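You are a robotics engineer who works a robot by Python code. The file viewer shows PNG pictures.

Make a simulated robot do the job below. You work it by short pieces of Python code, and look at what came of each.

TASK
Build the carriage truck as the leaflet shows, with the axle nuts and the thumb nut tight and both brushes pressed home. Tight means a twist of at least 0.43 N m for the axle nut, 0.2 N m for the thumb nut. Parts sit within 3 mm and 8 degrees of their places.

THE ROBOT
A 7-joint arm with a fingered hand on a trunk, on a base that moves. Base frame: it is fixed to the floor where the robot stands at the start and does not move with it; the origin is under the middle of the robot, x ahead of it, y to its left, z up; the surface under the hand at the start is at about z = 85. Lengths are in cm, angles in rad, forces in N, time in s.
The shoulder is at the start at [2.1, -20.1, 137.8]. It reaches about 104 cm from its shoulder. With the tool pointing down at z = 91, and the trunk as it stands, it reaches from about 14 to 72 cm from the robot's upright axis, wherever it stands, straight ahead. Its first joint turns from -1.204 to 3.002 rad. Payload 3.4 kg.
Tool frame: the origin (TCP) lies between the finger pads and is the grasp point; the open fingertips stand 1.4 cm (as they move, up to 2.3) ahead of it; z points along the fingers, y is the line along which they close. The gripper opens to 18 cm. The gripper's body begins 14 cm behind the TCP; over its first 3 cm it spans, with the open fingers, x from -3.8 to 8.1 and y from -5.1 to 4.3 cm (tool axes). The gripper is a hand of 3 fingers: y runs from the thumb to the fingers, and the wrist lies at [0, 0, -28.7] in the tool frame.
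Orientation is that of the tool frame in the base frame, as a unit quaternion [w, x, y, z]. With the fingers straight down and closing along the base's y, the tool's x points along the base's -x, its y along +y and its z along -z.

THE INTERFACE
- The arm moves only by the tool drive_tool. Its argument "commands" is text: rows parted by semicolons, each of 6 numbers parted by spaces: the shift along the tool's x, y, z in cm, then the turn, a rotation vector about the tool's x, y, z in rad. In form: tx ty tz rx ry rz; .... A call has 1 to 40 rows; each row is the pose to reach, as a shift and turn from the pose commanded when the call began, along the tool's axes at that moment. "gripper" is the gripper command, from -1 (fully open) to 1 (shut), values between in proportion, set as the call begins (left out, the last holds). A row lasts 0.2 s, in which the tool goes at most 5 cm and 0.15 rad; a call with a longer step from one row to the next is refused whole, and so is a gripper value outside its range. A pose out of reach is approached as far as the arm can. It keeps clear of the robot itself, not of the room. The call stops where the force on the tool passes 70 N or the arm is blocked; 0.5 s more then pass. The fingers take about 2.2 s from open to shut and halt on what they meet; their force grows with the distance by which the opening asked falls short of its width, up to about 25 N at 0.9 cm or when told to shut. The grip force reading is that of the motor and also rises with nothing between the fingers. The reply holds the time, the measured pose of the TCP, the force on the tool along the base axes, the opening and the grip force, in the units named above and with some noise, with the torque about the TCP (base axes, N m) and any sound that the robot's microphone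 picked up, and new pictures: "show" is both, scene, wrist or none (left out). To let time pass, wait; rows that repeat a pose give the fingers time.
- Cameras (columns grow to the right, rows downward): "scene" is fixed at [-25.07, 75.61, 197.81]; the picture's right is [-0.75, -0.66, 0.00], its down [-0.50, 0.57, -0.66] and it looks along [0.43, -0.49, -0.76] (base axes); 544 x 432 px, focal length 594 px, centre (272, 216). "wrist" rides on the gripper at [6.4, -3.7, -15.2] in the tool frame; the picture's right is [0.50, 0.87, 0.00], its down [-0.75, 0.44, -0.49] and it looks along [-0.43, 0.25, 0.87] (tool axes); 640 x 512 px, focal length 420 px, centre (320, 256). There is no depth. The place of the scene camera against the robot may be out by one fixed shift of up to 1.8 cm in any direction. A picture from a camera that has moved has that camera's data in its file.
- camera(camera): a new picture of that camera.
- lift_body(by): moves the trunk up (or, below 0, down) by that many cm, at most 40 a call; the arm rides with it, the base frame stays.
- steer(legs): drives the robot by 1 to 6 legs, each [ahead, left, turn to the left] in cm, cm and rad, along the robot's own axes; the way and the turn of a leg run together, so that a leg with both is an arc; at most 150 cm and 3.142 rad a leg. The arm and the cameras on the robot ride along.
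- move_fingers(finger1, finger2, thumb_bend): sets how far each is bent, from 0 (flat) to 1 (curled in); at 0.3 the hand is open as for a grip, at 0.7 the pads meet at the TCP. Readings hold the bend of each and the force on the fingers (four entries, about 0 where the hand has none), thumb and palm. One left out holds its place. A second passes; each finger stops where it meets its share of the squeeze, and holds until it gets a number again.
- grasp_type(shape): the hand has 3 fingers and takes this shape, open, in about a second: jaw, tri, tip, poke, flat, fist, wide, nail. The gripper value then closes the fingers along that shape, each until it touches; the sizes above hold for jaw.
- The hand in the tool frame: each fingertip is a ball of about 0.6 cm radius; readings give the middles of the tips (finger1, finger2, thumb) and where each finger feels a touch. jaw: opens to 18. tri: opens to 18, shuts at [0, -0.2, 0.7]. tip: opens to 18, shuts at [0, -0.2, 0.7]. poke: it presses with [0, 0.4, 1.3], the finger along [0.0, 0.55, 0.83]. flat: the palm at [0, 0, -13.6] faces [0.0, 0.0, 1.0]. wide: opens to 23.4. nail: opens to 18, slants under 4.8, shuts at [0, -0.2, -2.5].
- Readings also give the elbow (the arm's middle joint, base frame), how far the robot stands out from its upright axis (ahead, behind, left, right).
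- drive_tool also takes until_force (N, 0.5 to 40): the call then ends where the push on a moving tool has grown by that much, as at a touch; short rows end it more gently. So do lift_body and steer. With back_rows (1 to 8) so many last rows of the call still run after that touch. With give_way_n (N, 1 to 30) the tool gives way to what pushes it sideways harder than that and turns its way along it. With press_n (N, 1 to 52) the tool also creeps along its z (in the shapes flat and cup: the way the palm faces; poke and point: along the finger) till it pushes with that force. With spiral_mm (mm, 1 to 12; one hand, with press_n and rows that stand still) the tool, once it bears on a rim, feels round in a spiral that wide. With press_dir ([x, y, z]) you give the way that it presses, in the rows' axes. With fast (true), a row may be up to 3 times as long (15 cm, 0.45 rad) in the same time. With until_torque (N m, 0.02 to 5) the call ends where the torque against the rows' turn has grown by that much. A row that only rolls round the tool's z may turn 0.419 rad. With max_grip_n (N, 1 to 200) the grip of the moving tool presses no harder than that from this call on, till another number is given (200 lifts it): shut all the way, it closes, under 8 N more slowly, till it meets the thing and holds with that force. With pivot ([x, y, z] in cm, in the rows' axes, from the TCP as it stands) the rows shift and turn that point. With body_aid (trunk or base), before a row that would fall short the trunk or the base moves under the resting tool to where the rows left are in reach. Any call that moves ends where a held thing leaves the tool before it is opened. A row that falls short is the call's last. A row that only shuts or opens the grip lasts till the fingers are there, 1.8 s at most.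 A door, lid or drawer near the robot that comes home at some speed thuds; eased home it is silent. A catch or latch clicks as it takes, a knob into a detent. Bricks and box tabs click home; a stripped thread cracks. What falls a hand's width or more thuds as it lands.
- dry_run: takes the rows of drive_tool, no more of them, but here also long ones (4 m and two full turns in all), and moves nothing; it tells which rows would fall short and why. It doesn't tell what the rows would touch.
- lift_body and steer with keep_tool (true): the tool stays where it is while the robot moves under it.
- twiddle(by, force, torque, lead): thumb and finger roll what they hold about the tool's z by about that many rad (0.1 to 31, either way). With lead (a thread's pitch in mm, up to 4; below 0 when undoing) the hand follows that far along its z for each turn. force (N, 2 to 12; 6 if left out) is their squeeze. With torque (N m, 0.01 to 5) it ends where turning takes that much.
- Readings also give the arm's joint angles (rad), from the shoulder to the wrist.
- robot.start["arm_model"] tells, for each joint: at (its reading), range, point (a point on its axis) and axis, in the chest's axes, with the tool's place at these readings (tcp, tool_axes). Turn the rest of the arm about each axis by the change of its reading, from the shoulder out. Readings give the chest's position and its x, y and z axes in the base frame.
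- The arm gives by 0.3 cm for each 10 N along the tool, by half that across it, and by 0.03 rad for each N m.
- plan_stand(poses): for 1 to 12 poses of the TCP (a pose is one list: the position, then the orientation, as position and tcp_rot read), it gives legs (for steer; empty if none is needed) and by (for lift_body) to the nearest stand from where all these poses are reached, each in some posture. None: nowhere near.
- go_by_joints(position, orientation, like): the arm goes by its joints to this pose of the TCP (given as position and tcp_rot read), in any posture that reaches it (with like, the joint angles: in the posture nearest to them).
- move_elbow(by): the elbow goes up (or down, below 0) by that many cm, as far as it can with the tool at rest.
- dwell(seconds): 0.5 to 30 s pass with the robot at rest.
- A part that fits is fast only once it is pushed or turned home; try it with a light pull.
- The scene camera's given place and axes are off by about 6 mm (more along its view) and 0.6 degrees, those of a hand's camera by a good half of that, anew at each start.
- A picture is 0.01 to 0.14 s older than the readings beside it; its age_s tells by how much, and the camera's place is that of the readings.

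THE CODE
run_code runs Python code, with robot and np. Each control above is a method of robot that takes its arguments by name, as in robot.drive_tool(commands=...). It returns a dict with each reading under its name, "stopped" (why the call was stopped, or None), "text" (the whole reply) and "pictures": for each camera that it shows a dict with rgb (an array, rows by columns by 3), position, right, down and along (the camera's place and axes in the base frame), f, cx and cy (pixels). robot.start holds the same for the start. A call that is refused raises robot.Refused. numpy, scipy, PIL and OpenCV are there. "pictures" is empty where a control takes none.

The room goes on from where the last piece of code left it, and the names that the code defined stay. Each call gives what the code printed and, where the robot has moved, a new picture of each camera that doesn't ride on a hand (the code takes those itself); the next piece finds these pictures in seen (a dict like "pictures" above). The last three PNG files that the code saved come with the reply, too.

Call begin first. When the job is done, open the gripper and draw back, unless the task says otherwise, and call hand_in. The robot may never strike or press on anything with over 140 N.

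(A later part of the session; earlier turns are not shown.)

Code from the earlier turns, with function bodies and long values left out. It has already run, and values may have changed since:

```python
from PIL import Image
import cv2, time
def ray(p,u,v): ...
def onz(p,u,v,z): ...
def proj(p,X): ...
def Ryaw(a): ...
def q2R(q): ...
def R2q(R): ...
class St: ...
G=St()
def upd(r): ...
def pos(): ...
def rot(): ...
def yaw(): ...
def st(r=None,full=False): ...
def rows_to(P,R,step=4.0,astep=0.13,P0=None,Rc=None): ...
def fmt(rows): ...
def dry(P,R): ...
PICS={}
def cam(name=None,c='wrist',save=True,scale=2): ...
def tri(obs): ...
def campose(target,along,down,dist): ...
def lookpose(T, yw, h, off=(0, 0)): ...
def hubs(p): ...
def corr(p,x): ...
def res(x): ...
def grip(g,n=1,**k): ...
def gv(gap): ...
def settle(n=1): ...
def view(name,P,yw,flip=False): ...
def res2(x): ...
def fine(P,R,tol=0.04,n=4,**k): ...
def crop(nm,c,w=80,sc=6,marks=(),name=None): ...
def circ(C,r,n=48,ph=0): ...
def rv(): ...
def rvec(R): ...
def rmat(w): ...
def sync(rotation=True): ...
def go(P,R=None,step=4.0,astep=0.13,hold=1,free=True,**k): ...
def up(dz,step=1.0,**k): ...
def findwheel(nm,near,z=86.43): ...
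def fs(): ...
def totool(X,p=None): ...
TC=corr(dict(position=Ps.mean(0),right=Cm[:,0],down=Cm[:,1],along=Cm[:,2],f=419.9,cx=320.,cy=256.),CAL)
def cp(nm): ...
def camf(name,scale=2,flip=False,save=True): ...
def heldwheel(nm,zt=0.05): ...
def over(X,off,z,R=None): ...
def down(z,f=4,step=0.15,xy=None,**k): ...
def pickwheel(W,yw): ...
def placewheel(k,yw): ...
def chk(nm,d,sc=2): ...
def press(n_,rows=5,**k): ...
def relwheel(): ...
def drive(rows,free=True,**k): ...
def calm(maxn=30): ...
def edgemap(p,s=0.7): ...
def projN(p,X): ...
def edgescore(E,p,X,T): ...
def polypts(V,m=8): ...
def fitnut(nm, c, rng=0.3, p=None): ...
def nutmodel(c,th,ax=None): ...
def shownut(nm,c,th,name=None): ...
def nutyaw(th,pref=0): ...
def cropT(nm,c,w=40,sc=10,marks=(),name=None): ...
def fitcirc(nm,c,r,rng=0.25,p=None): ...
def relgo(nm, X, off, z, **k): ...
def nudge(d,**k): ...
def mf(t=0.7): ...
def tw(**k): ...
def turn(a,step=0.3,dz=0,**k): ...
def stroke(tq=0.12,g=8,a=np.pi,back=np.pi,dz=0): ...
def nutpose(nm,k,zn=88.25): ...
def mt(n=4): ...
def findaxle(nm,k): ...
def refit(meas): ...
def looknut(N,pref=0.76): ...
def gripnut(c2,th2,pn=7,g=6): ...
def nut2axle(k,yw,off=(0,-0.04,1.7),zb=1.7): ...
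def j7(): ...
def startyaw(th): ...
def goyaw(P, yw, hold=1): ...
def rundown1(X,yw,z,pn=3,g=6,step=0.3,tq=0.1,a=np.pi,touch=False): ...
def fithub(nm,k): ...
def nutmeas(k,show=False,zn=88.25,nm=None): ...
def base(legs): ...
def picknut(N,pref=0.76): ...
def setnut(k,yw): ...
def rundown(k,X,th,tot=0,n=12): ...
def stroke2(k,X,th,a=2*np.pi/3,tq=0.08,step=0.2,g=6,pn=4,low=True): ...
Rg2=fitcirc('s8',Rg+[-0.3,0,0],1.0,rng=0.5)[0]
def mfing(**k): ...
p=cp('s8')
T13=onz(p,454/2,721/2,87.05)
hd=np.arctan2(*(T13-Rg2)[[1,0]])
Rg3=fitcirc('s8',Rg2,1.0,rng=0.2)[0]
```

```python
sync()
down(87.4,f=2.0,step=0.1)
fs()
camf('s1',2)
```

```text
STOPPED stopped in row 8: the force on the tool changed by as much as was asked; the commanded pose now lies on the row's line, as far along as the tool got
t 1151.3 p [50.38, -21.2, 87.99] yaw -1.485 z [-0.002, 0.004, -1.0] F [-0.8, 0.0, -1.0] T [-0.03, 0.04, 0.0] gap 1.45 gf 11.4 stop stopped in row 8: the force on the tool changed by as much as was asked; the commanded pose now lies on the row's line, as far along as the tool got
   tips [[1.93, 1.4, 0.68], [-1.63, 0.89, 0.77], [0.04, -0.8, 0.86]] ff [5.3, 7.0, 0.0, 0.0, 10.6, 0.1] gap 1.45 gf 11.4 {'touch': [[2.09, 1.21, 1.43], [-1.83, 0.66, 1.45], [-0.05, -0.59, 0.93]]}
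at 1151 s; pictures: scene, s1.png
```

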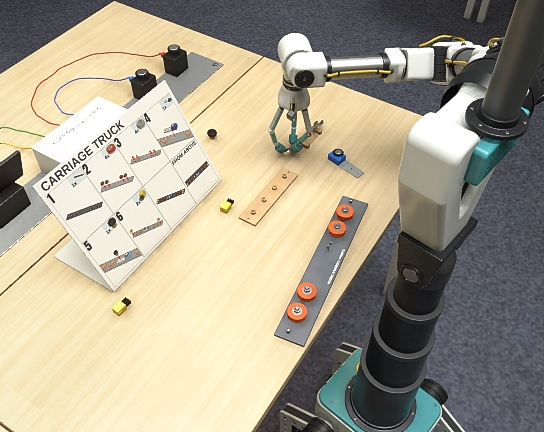

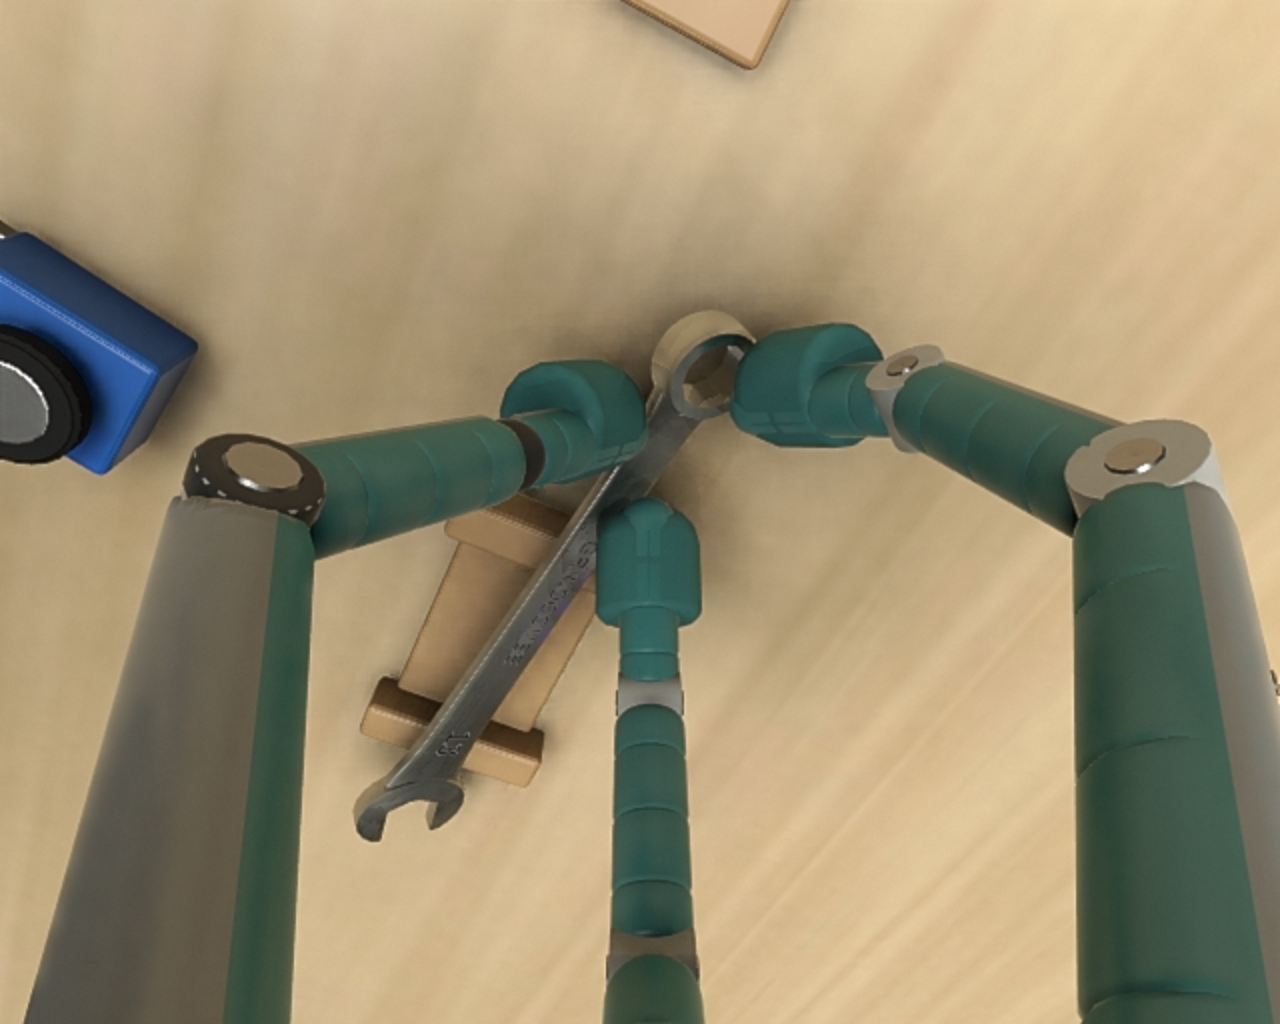

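```python
print(mf(1.0))
for i in range(5):
    nudge([0,0,-0.12]); F=mf(0.8); print(pos(),F)
    if F[2]>0.8: break
fs()
camf('s2',2)
```

```text
[ 0.12 -0.51 -0.03]
[ 50.39 -21.19  87.94] [-0.31  0.4   2.35]
   tips [[1.93, 1.4, 0.68], [-1.63, 0.89, 0.77], [0.04, -0.8, 0.86]] ff [5.6, 6.4, 0.0, 0.0, 11.3, 0.0] gap 1.45 gf 11.6 {'mean force': [-0.31, 0.4, 2.35], 'touch': [[2.16, 1.2, 1.38], [-1.74, 0.69, 1.34], [0.07, -0.56, 0.91]]}
at 1154 s; pictures: scene, s2.png
```

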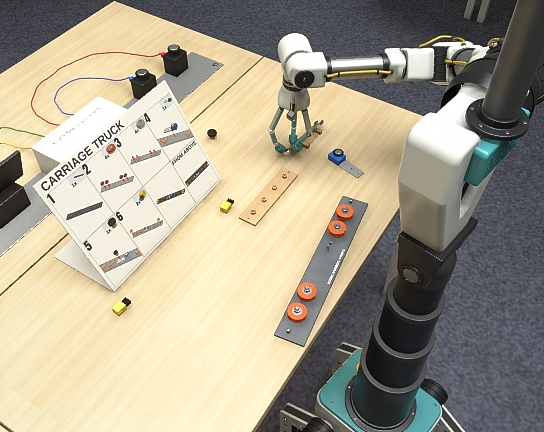

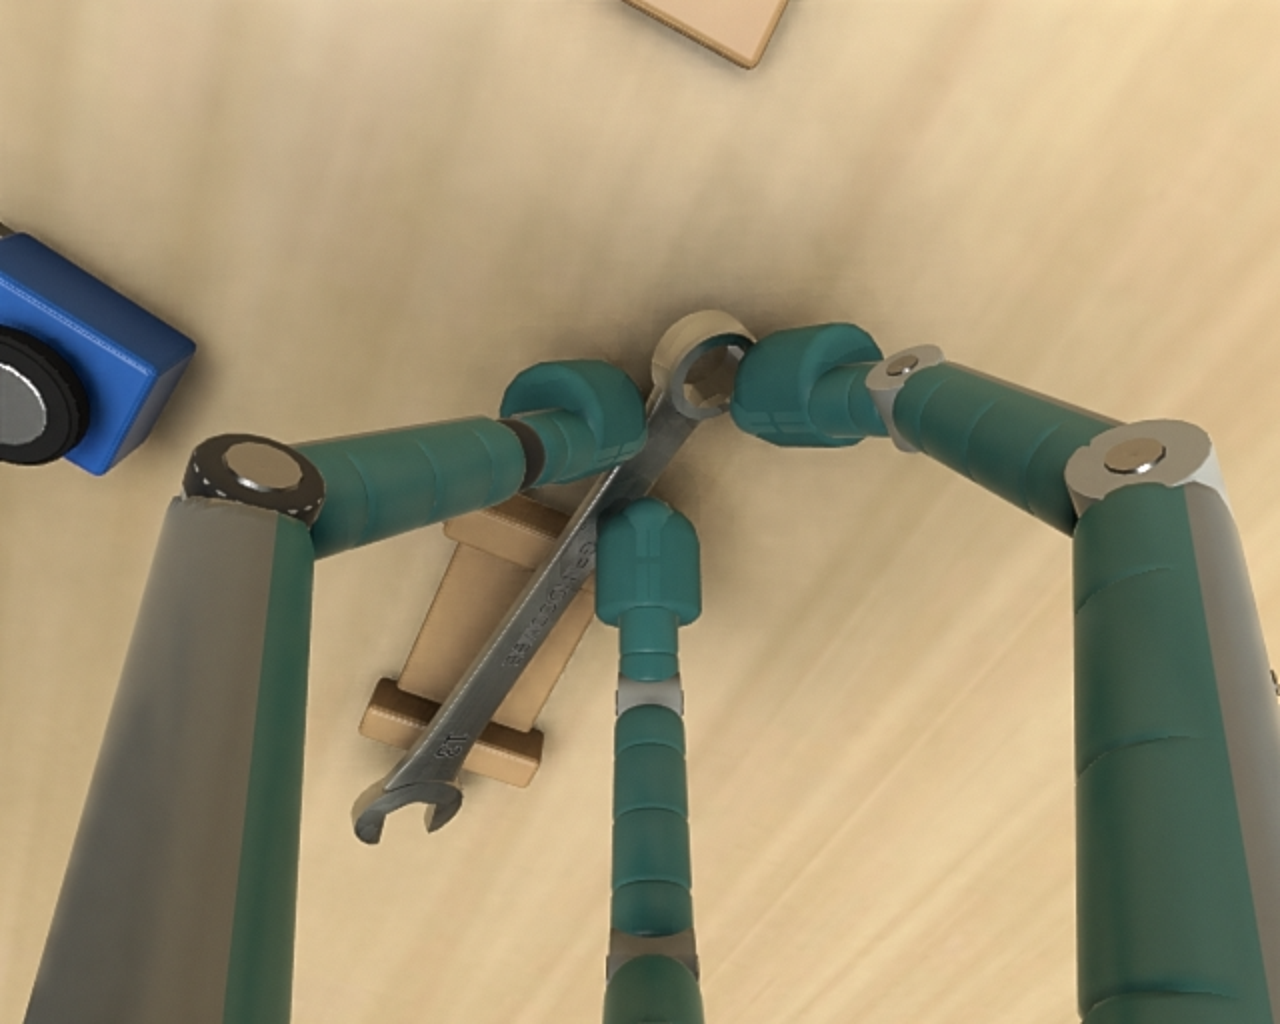

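```python
print(G.r['bend'])
b=G.r['bend']
b=list(b.values()) if isinstance(b,dict) else b
mfing(thumb_bend=b[2]-0.015)
camf('s3',2)
print(G.r['bend'],mf())
```

```text
[0.62, 0.64, 0.7]
{'thumb_bend': 0.6849999999999999} bend [0.62, 0.65, 0.69] None
   tips [[2.15, 1.28, 0.88], [-1.59, 0.91, 0.81], [-0.03, -0.77, 0.67]] ff [0.0, 0.3, 0.0, 0.0, 0.5, 0.1] gap 1.47 gf 0.3 {'mean force': [-0.06, 0.08, 0.87], 'touch': [None, [-1.65, 0.45, 1.22], [0.02, -0.69, 1.16]]}
[0.62, 0.65, 0.69] [0.15 0.29 0.55]
at 1156 s; pictures: scene, s3.png
```

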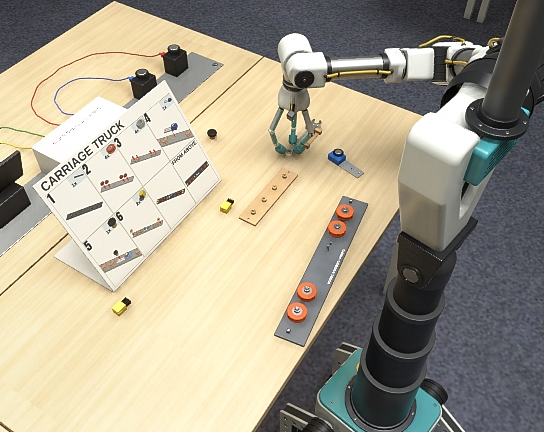

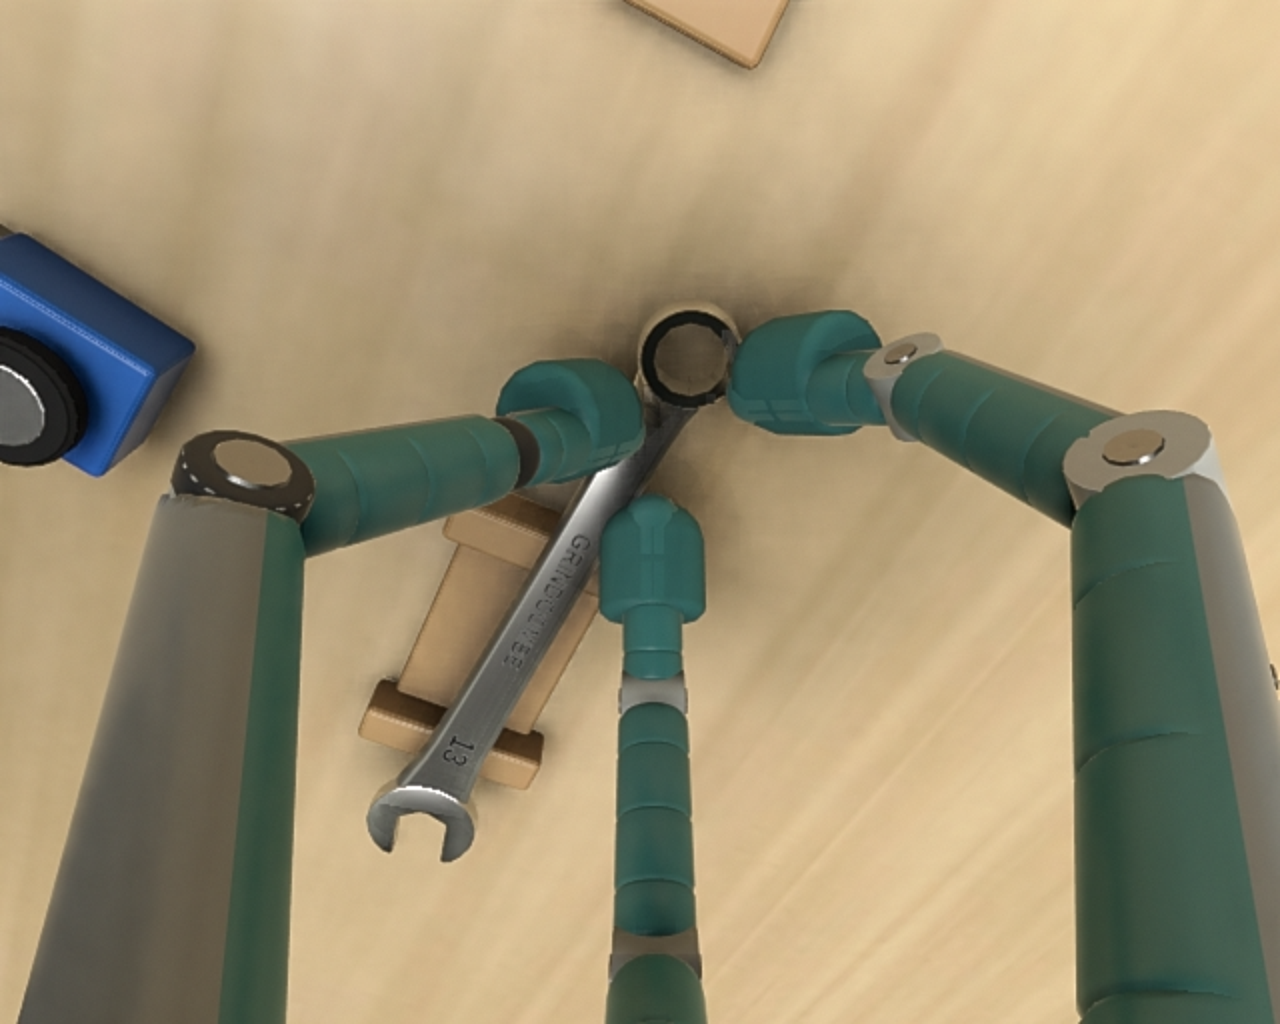

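```python
mfing(thumb_bend=0.64,finger1=0.585,finger2=0.61)
sync(); settle()
p,_=camf('s4',2)
print(G.r['text'])
```

```text
{'thumb_bend': 0.64, 'finger1': 0.585, 'finger2': 0.61} bend [0.58, 0.61, 0.64] None
   tips [[2.96, 1.74, 0.68], [-2.27, 1.31, 0.76], [-0.01, -2.04, 0.7]] ff [0.1, 0.1, 0.1, 0.0, 0.0, 0.0] gap 3.13 gf 0.1 {'mean force': [0.11, -0.11, -0.05]}
time: 1157.3
position: [50.4, -21.29, 87.7]
tcp_rot: [-0.002, 0.676, 0.737, 0.001]
wrist_force: [0.3, -0.3, 0.8]
mean force: [0.06, 0.21, 0.01]
wrist_torque: [-0.01, 0.01, 0.01]
finger_gap: 3.14
finger_force: 0.1
shape: fingers
bend: [0.58, 0.61, 0.64]
finger forces: [0.0, 0.0, 0.1, 0.1, 0.0, 0.0]
fingertips: [[2.96, 1.74, 0.68], [-2.27, 1.31, 0.76], [-0.01, -2.04, 0.7]]
joint angles: [0.766, 0.757, -1.051, 1.827, 1.012, -1.62, 0.808]
elbow: [20.49, -42.83, 116.72]
trunk travel left (down, up): [-47.8, 6.5]
robot x, y, heading: [-2.85, 2.33, -0.007]
stands out: [58.7, 28.8, 25.5, 53.4]
chest position: [-2.56, 1.38, 137.15]
chest axes: [[1.0, -0.0072, -0.0049], [0.0072, 1.0, 0.0043], [0.0048, -0.0043, 1.0]]
at 1157 s; pictures: scene, s4.png
```

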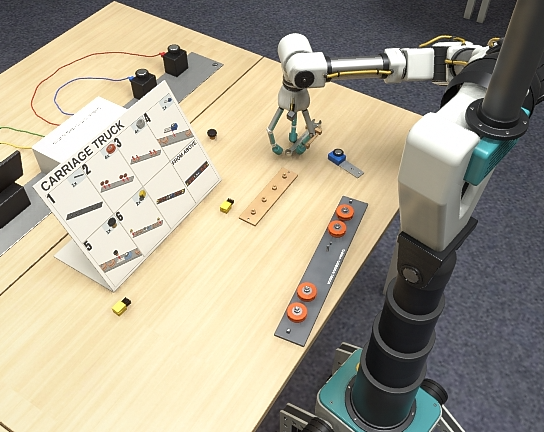

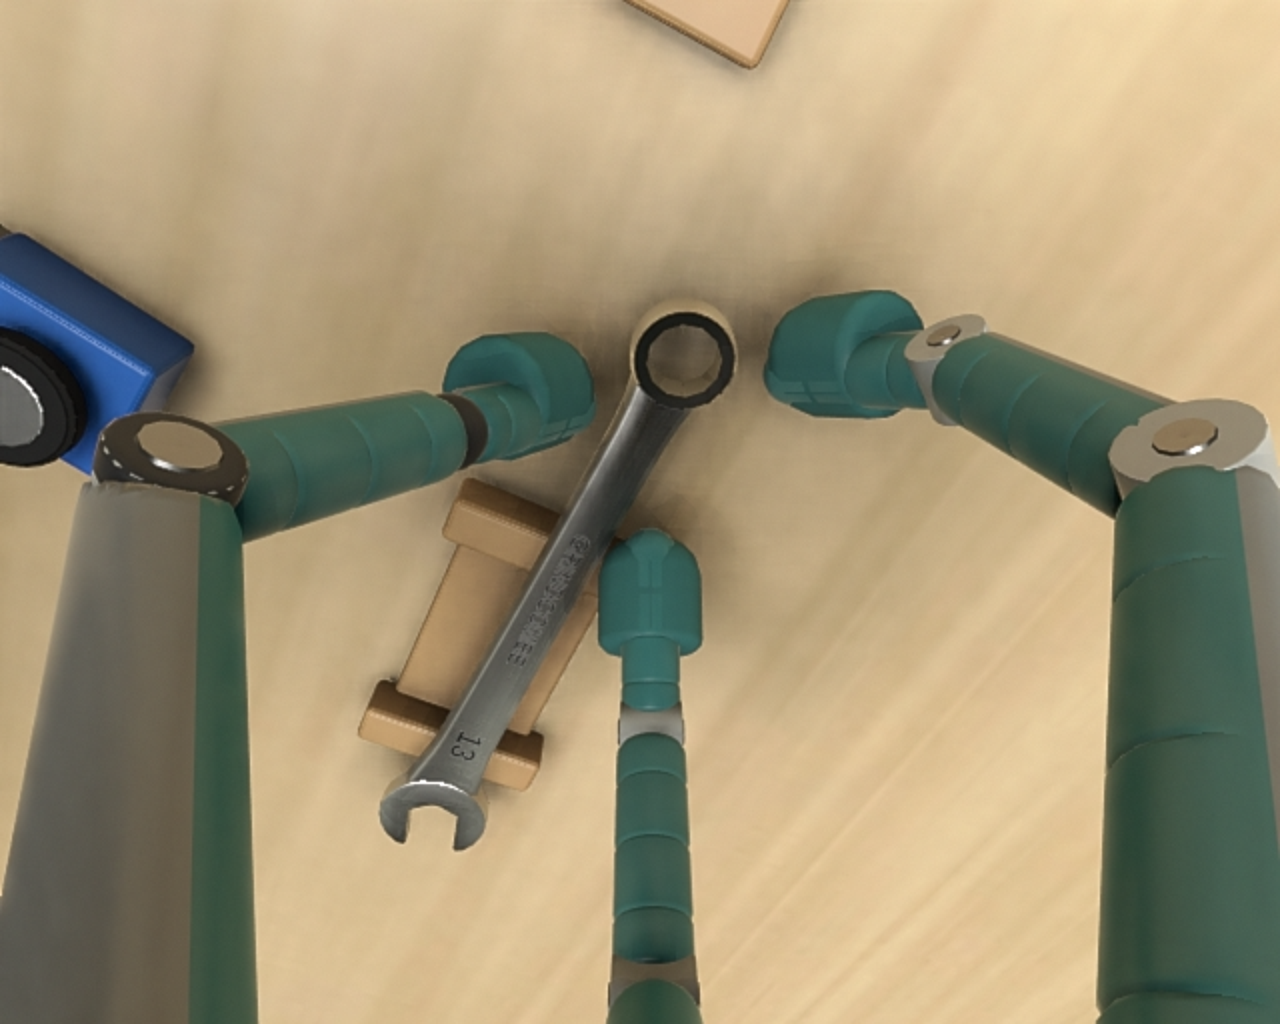

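```python
c=cp('s4'); p=PICS['s4']
def T(nm,X): p=PICS[nm]; return np.round(p['eR'].T@(np.array(X)-p['eP']),2)
for n,(u,v,z) in dict(ring=(685,359,87.1),apex=(433,806,87.07),tipL=(404,846,87.07),tipR=(457,848,87.07),barA1=(468,478,86.3),barA2=(446,522,86.3),barA3=(558,516,86.3),barB1=(380,682,86.3),barB2=(543,733,86.3)).items():
    X=onz(c,u/2,v/2,z); print(n,np.round(X,2),T('s4',X))
print(p['eP'],yaw())
crop('s4',(330,210),w=100,sc=5)
```

```text
ring [ 49.85 -19.29  87.1 ] [ 2.02 -0.36  0.66]
apex [ 51.72 -33.45  87.07] [-12.25   0.29   0.62]
tipL [ 51.81 -35.35  87.07] [-14.16   0.21   0.62]
tipR [ 53.08 -34.57  87.07] [-13.49   1.54   0.62]
barA1 [ 47.69 -24.5   86.3 ] [-2.99 -2.95  1.44]
barA2 [ 47.83 -25.79  86.3 ] [-4.29 -2.93  1.43]
barA3 [ 49.87 -24.18  86.3 ] [-2.86 -0.76  1.44]
barB1 [ 48.71 -31.02  86.3 ] [-9.57 -2.5   1.41]
barB2 [ 53.11 -30.12  86.3 ] [-9.06  1.95  1.41]
[ 50.38 -21.27  87.75] -1.4845114303512517
crop s4 origin 230 110 scale 5
at 1157 s; pictures: s4_c.png
```

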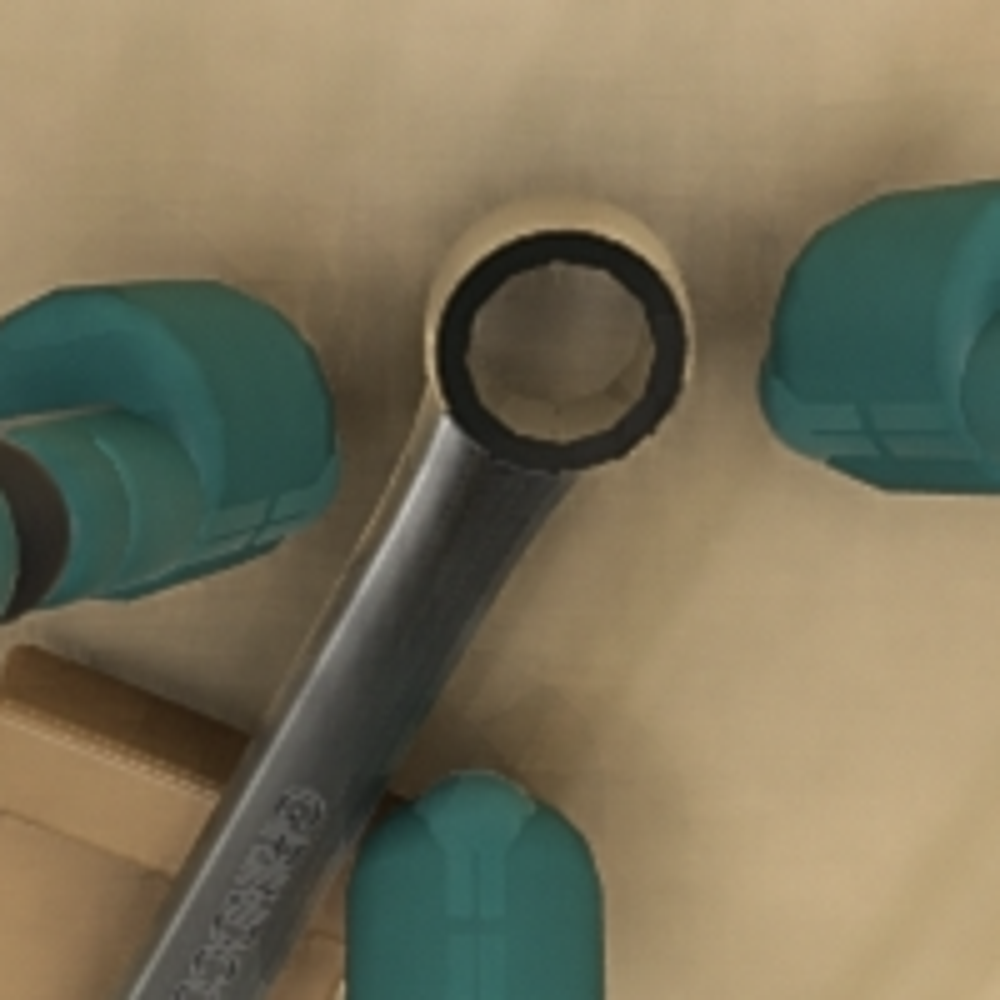

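```python
print(TC)
def toolray(u,v):
    d=TC['along']+TC['right']*(u-320)/TC['f']+TC['down']*(v-256)/TC['f']; return TC['position'],d
def onplane(u,v,n,d0=0):
    o,d=toolray(u,v); n=np.array(n,float); t=(d0-o@n)/(d@n); return np.round(o+t*d,2)
for n,(u,v) in dict(tip=(588,392),padtop=(535,412),padface1=(560,425),j3=(470,432),j2=(175,475),link=(505,420)).items():
    print(n,onplane(u/2,v/2,[1,0,0]))
def projT(X):
    d=np.array(X,float)-TC['position']; z=d@TC['along']; return np.array([320+TC['f']*d@TC['right']/z,256+TC['f']*d@TC['down']/z])
a=np.array(Image.fromarray(PICS['s4']['rgb']).resize((2560,2048),Image.BICUBIC))
for X in G.r['fingertips']:
    q=projT(X)*4; rr=0.6*TC['f']/np.linalg.norm(np.array(X)-TC['position'])*4
    cv2.circle(a,(int(q[0]),int(q[1])),int(rr),(255,255,0),1)
Image.fromarray(a[500:1500,760:1960]).save('tips.png')
```

```text
{'position': array([  6.45,  -3.86, -15.24]), 'right': array([0.5 , 0.87, 0.  ]), 'down': array([-0.75,  0.43, -0.5 ]), 'along': array([-0.43,  0.24,  0.87]), 'f': np.float64(419.2533696517355), 'cx': 320.0, 'cy': 256.0}
tip [ 0.   -1.53  1.85]
padtop [ 0.   -2.53 -0.43]
padface1 [-0.   -1.99 -0.44]
j3 [ 0.   -3.49 -2.42]
j2 [ 0.   -6.32 -6.73]
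link [ 0.   -3.01 -1.36]
at 1157 s; pictures: tips.png
```

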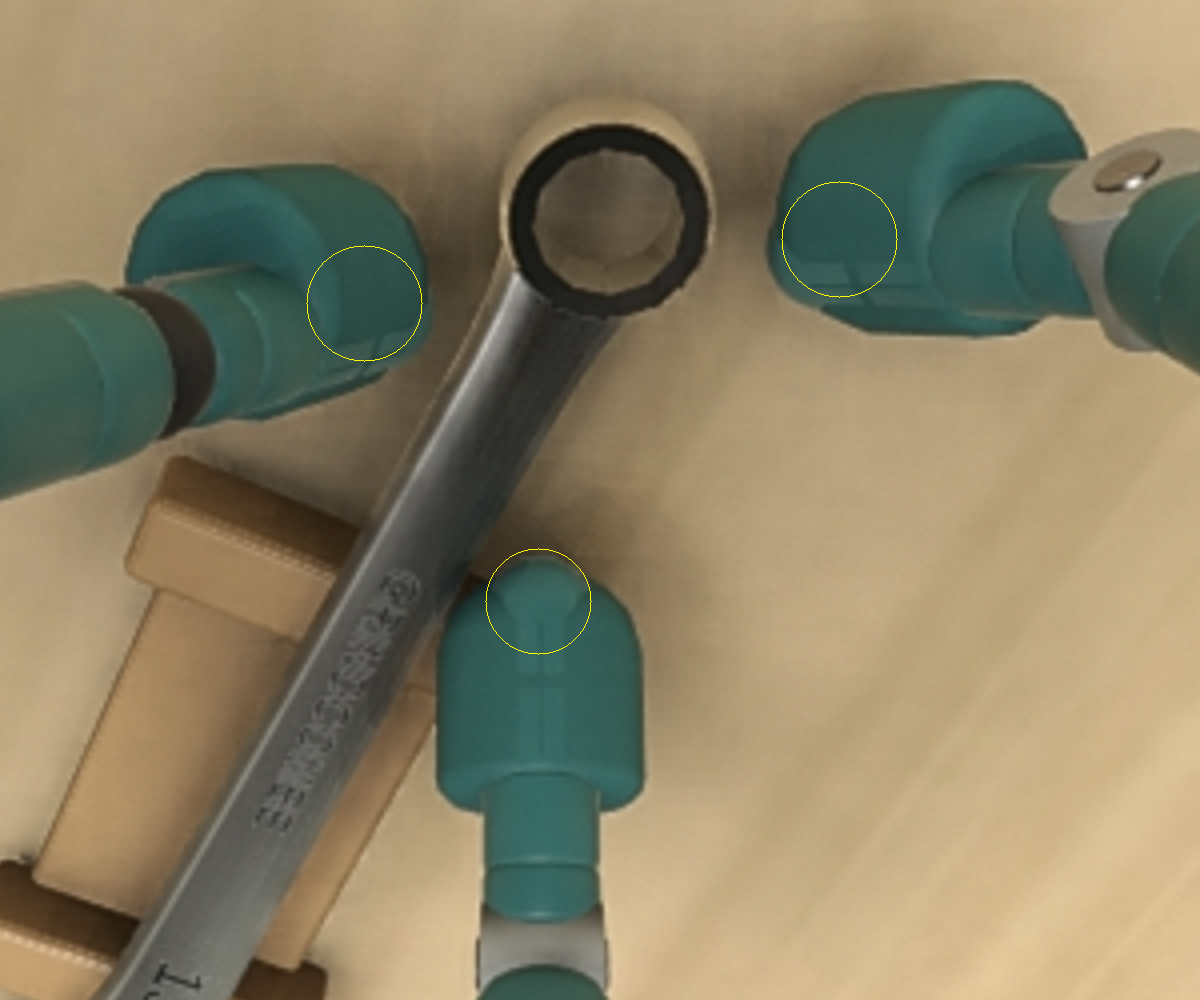

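```python
def Rt(yw,tau): return Ryaw(yw)@rmat([tau,0,0])
def hd(a): return np.array([np.cos(a),np.sin(a),0.])
ring=np.array([49.85,-19.29,86.7]); hh=np.radians(-81.7); tau=0.2
sync(); up(1.8)
mfing(finger1=0.633,finger2=0.647,thumb_bend=0.607)
Rg=Rt(hh,tau)
ringT=np.array([1.5,-0.45,0.42])
Pg=ring-Rg@ringT
side=Ryaw(hh)[:,1]
print(Pg,side)
go(Pg+side*0.45+[0,0,2.0],Rg,step=0.6,astep=0.06,hold=2); settle(); st()
p,_=camf('s5',2)
crop('s5',ring,w=120,sc=4,marks=[circ(np.array([49.85,-19.29,87.1]),1.02)] if False else [[49.85,-19.29,87.1],[51.72,-33.45,87.07]])
```

```text
{'finger1': 0.633, 'finger2': 0.647, 'thumb_bend': 0.607} bend [0.63, 0.64, 0.6] None
   tips [[1.98, 1.06, 0.76], [-1.72, 0.92, 0.71], [0.03, -2.94, 0.78]] ff [0.1, 0.0, 0.0, 0.1, 0.0, 0.0] gap 2.91 gf 0.0 {'mean force': [-0.14, -0.4, 0.07]}
[ 50.59 -20.7   87.02] [0.99 0.14 0.  ]
t 1161.3 p [51.01, -20.6, 89.01] yaw -1.428 z [-0.195, -0.031, -0.98] F [0.6, -0.7, -0.5] T [-0.03, 0.01, 0.03] gap 2.91 gf 0.1 stop None
crop s5 origin 212 54 scale 4
at 1161 s; pictures: scene, s5.png, s5_c.png
```

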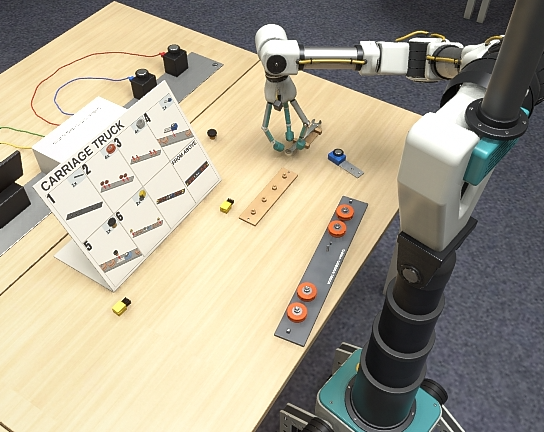

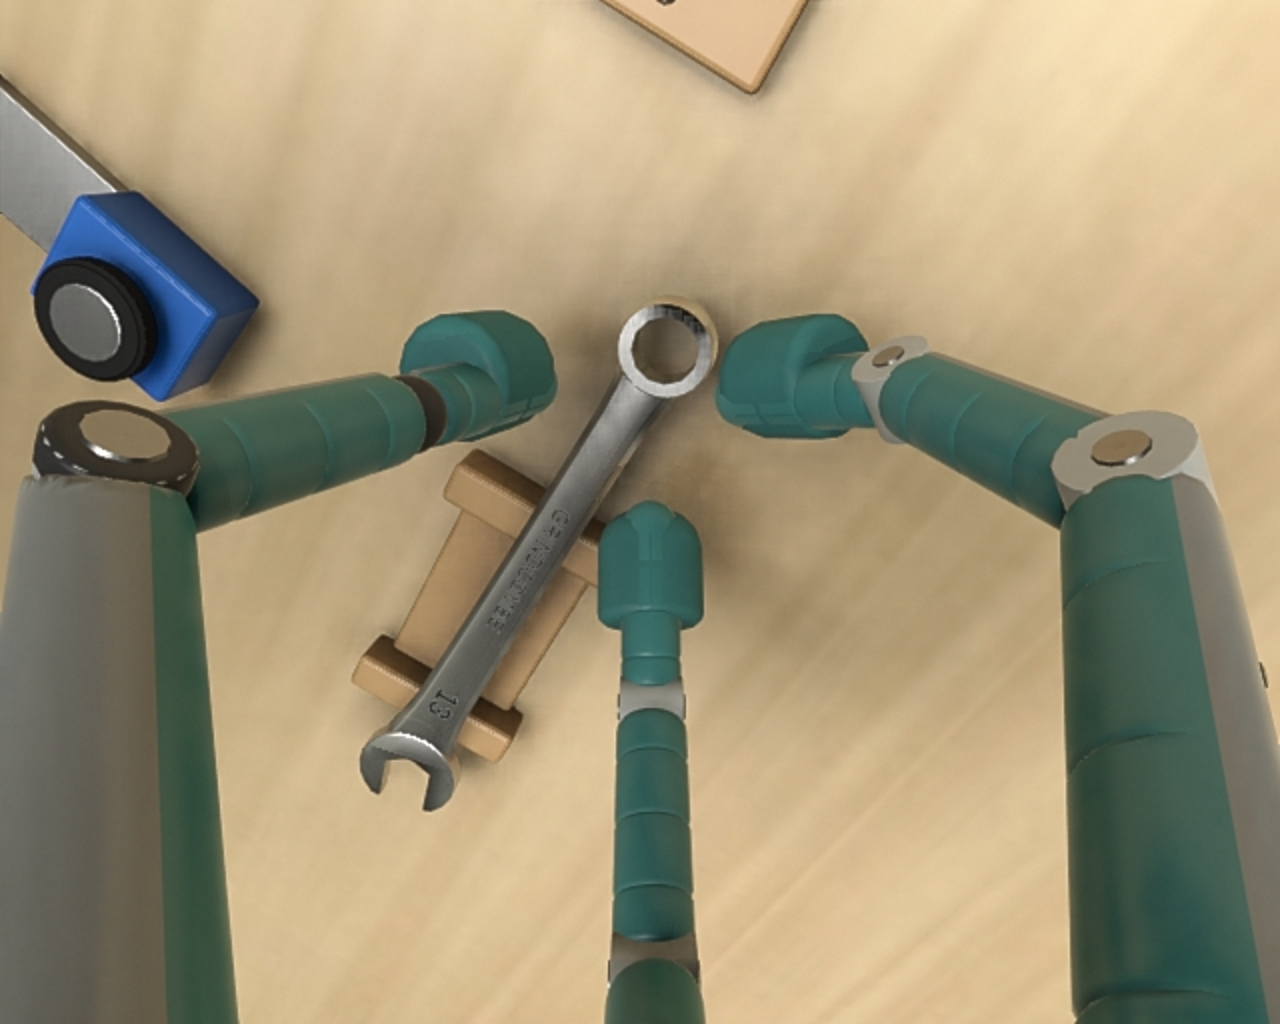

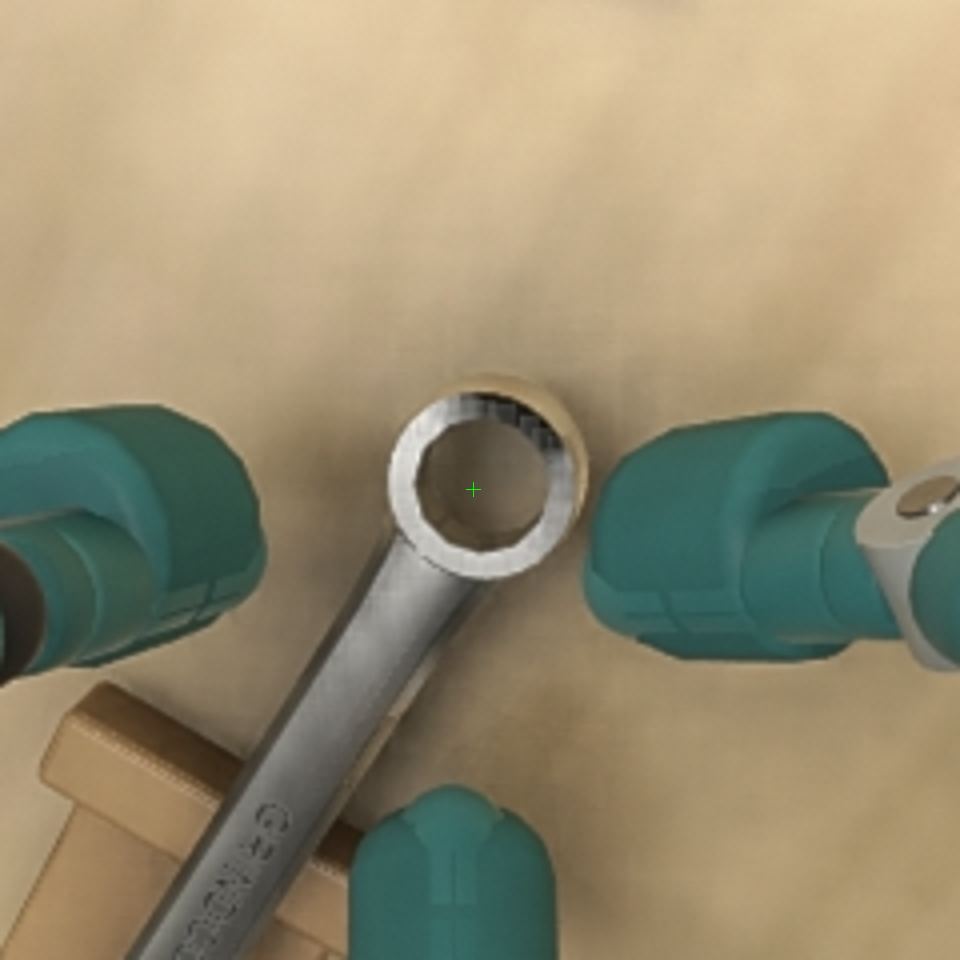

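```python
down(Pg[2],f=3,step=0.15); print(mf()); fs()
if not G.r['stopped']:
    go(Pg+side*0.05,None,step=0.2,free=False); print(mf()); fs()
camf('s6',2)
```

```text
t 1164.5 p [51.04, -20.51, 87.14] yaw -1.428 z [-0.195, -0.031, -0.98] F [-0.7, -0.2, 0.1] T [0.05, -0.01, -0.03] gap 2.91 gf 0.0 stop None
[-0.35 -0.13  0.04]
   tips [[1.98, 1.06, 0.76], [-1.72, 0.92, 0.71], [0.03, -2.94, 0.78]] ff [0.0, 0.0, 0.0, 0.1, 0.0, 0.0] gap 2.91 gf 0.1 {'mean force': [-0.35, -0.13, 0.04]}
[ 0.09 -0.22 -0.27]
   tips [[1.98, 1.06, 0.76], [-1.72, 0.92, 0.71], [0.03, -2.94, 0.78]] ff [0.1, 0.0, 0.0, 0.0, 0.1, 0.1] gap 2.91 gf 0.0 {'mean force': [0.09, -0.22, -0.27]}
at 1167 s; pictures: scene, s6.png
```

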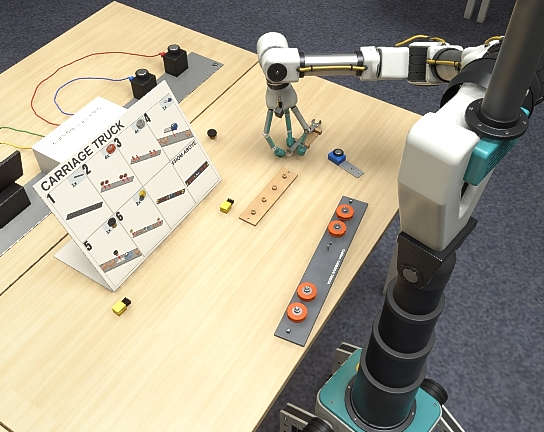

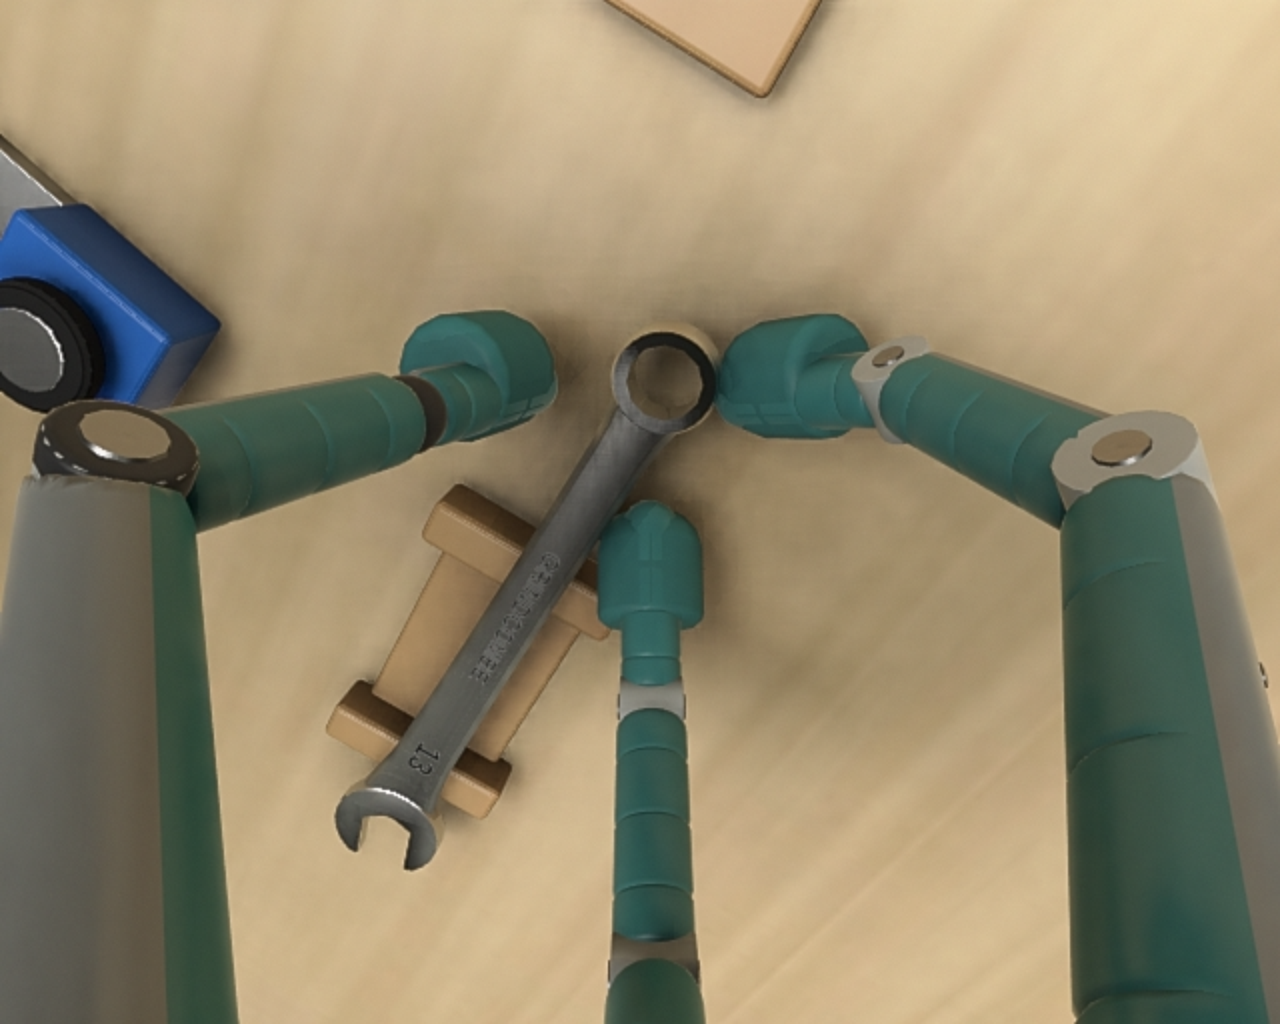

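```python
st()
for b in [0.65,0.66,0.67,0.68,0.69]:
    r=mfing(thumb_bend=b)
    if r['finger forces'][4]>7: break
camf('s7',2); st()
```

```text
t 1166.8 p [50.59, -20.8, 87.13] yaw -1.428 z [-0.195, -0.031, -0.98] F [0.5, -0.9, 1.8] T [-0.02, 0.03, 0.04] gap 2.91 gf 0.0 stop None
{'thumb_bend': 0.65} bend [0.63, 0.64, 0.65] None
   tips [[1.98, 1.06, 0.76], [-1.72, 0.92, 0.71], [-0.01, -1.78, 0.67]] ff [0.0, 0.0, 0.1, 0.0, 0.2, 0.0] gap 2.0 gf 1.1 {'mean force': [-0.06, -0.05, -0.03]}
{'thumb_bend': 0.66} bend [0.63, 0.64, 0.65] None
   tips [[1.98, 1.07, 0.82], [-1.72, 0.92, 0.71], [0.03, -1.47, 0.69]] ff [1.5, 0.3, 0.1, 0.0, 2.0, 0.0] gap 1.7 gf 1.7 {'mean force': [-0.16, -0.15, 0.17], 'touch': [[1.92, 0.49, 0.79], None, [0.1, -1.01, 0.62]]}
{'thumb_bend': 0.67} bend [0.63, 0.64, 0.67] None
   tips [[1.95, 1.17, 0.8], [-1.68, 1.13, 0.8], [-0.03, -1.19, 0.71]] ff [2.2, 1.1, 0.0, 0.0, 3.2, 0.1] gap 1.6 gf 3.4 {'mean force': [-0.42, -0.2, 0.21], 'touch': [[1.97, 0.66, 0.9], [-1.82, 0.71, 0.49], [0.07, -0.79, 0.56]]}
{'thumb_bend': 0.68} bend [0.63, 0.64, 0.68] None
   tips [[1.97, 1.06, 0.77], [-1.67, 0.97, 0.71], [-0.08, -1.31, 0.81]] ff [2.7, 2.4, 0.1, 0.0, 5.0, 0.0] gap 1.61 gf 5.1 {'mean force': [0.27, 0.05, -0.14], 'touch': [[1.83, 0.58, 0.74], [-1.87, 0.6, 0.52], [0.08, -0.95, 0.75]]}
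{'thumb_bend': 0.69} bend [0.63, 0.64, 0.68] None
   tips [[1.9, 1.21, 0.73], [-1.72, 0.98, 0.71], [-0.04, -1.21, 0.82]] ff [0.7, 0.3, 0.0, 0.1, 1.1, 0.1] gap 1.52 gf 0.9 {'mean force': [-0.03, 0.16, -0.13], 'touch': [[1.93, 0.78, 0.37], [-2.0, 0.63, 0.17], [0.11, -0.73, 0.36]]}
t 1172.2 p [50.59, -20.8, 87.12] yaw -1.428 z [-0.195, -0.031, -0.98] F [-0.6, -0.7, 0.1] T [0.02, 0.02, -0.01] gap 1.52 gf 0.9 stop None
at 1172 s; pictures: scene, s7.png
```

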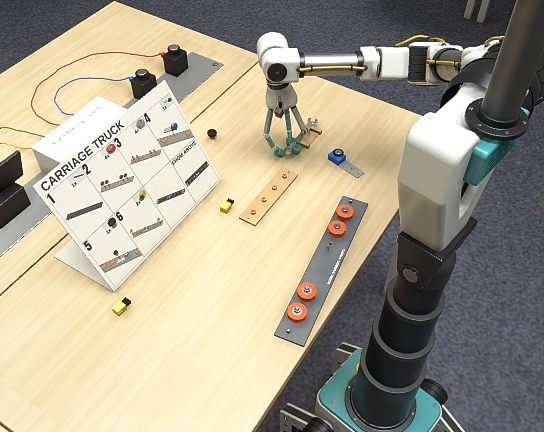

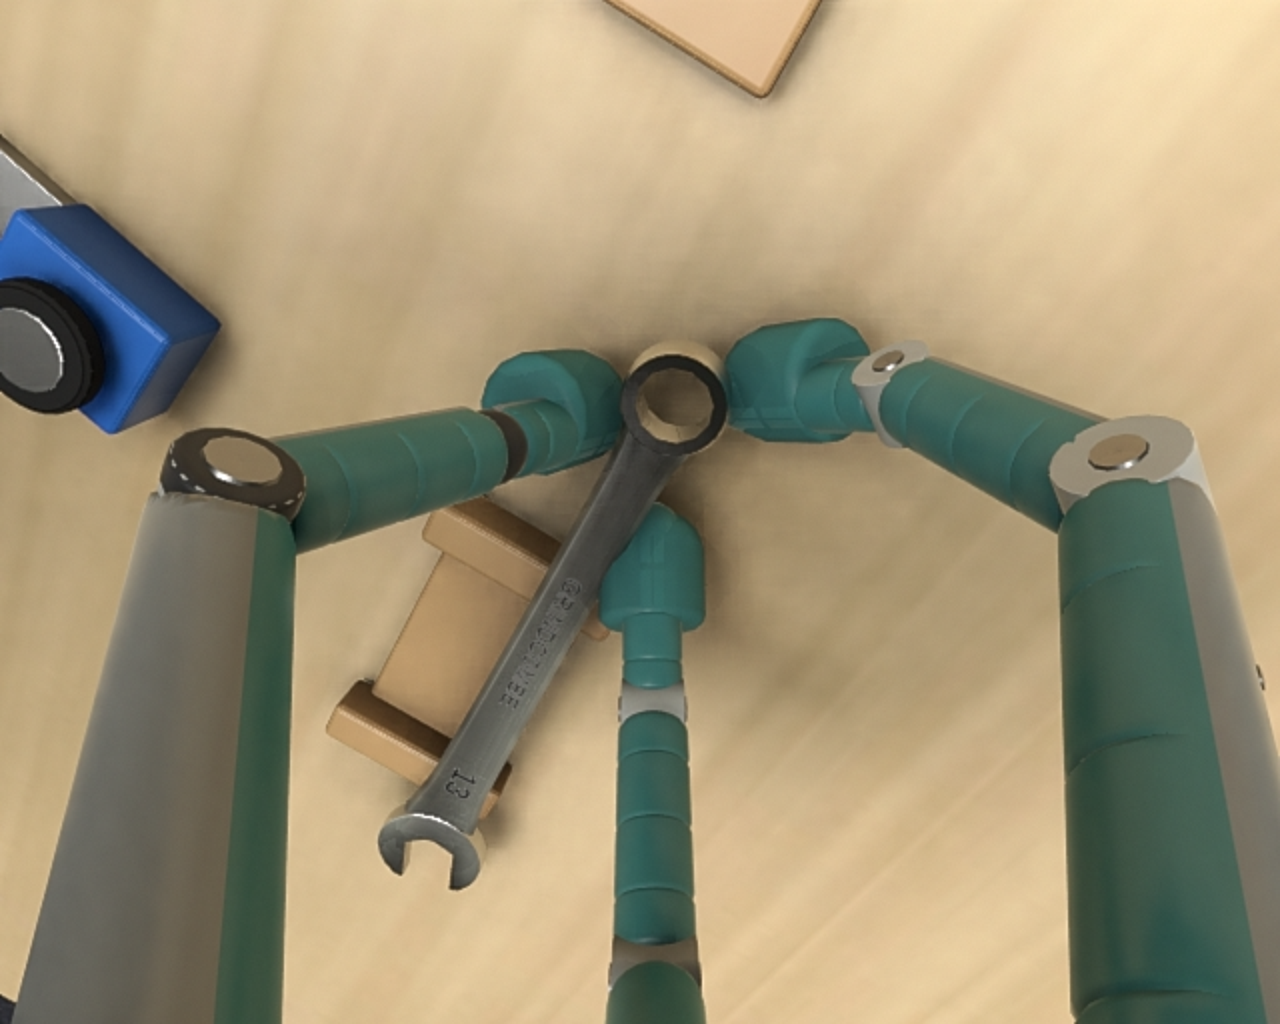

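```python
for b in [0.675,0.66,0.645]:
    r=mfing(thumb_bend=b)
camf('s8',2); st()
```

```text
{'thumb_bend': 0.675} bend [0.64, 0.64, 0.68] None
   tips [[1.82, 0.74, 0.67], [-1.72, 0.98, 0.71], [-0.01, -0.81, 0.66]] ff [0.3, 0.2, 0.0, 0.0, 0.3, 0.0] gap 1.02 gf 0.1 {'mean force': [-0.13, -0.14, -0.08], 'touch': [[1.95, 0.81, -0.2], None, [0.1, -0.59, -0.15]]}
{'thumb_bend': 0.66} bend [0.63, 0.64, 0.67] None
   tips [[1.91, 1.15, 0.66], [-1.72, 0.98, 0.71], [0.02, -1.07, 0.57]] ff [0.4, 0.2, 0.0, 0.0, 0.4, 0.0] gap 1.43 gf 1.1 {'mean force': [0.01, -0.12, 0.01], 'touch': [[1.69, 0.86, 0.22], None, [0.11, -0.73, 0.23]]}
{'thumb_bend': 0.645} bend [0.63, 0.64, 0.64] None
   tips [[1.91, 1.15, 0.66], [-1.72, 0.98, 0.71], [-0.06, -1.99, 0.61]] ff [0.1, 0.0, 0.1, 0.1, 0.1, 0.1] gap 2.09 gf 0.0 {'mean force': [-0.06, 0.2, -0.14]}
t 1175.9 p [50.6, -20.8, 87.13] yaw -1.428 z [-0.195, -0.031, -0.98] F [0.1, -1.4, -0.1] T [-0.04, 0.04, -0.02] gap 2.09 gf 0.0 stop None
at 1176 s; pictures: scene, s8.png
```

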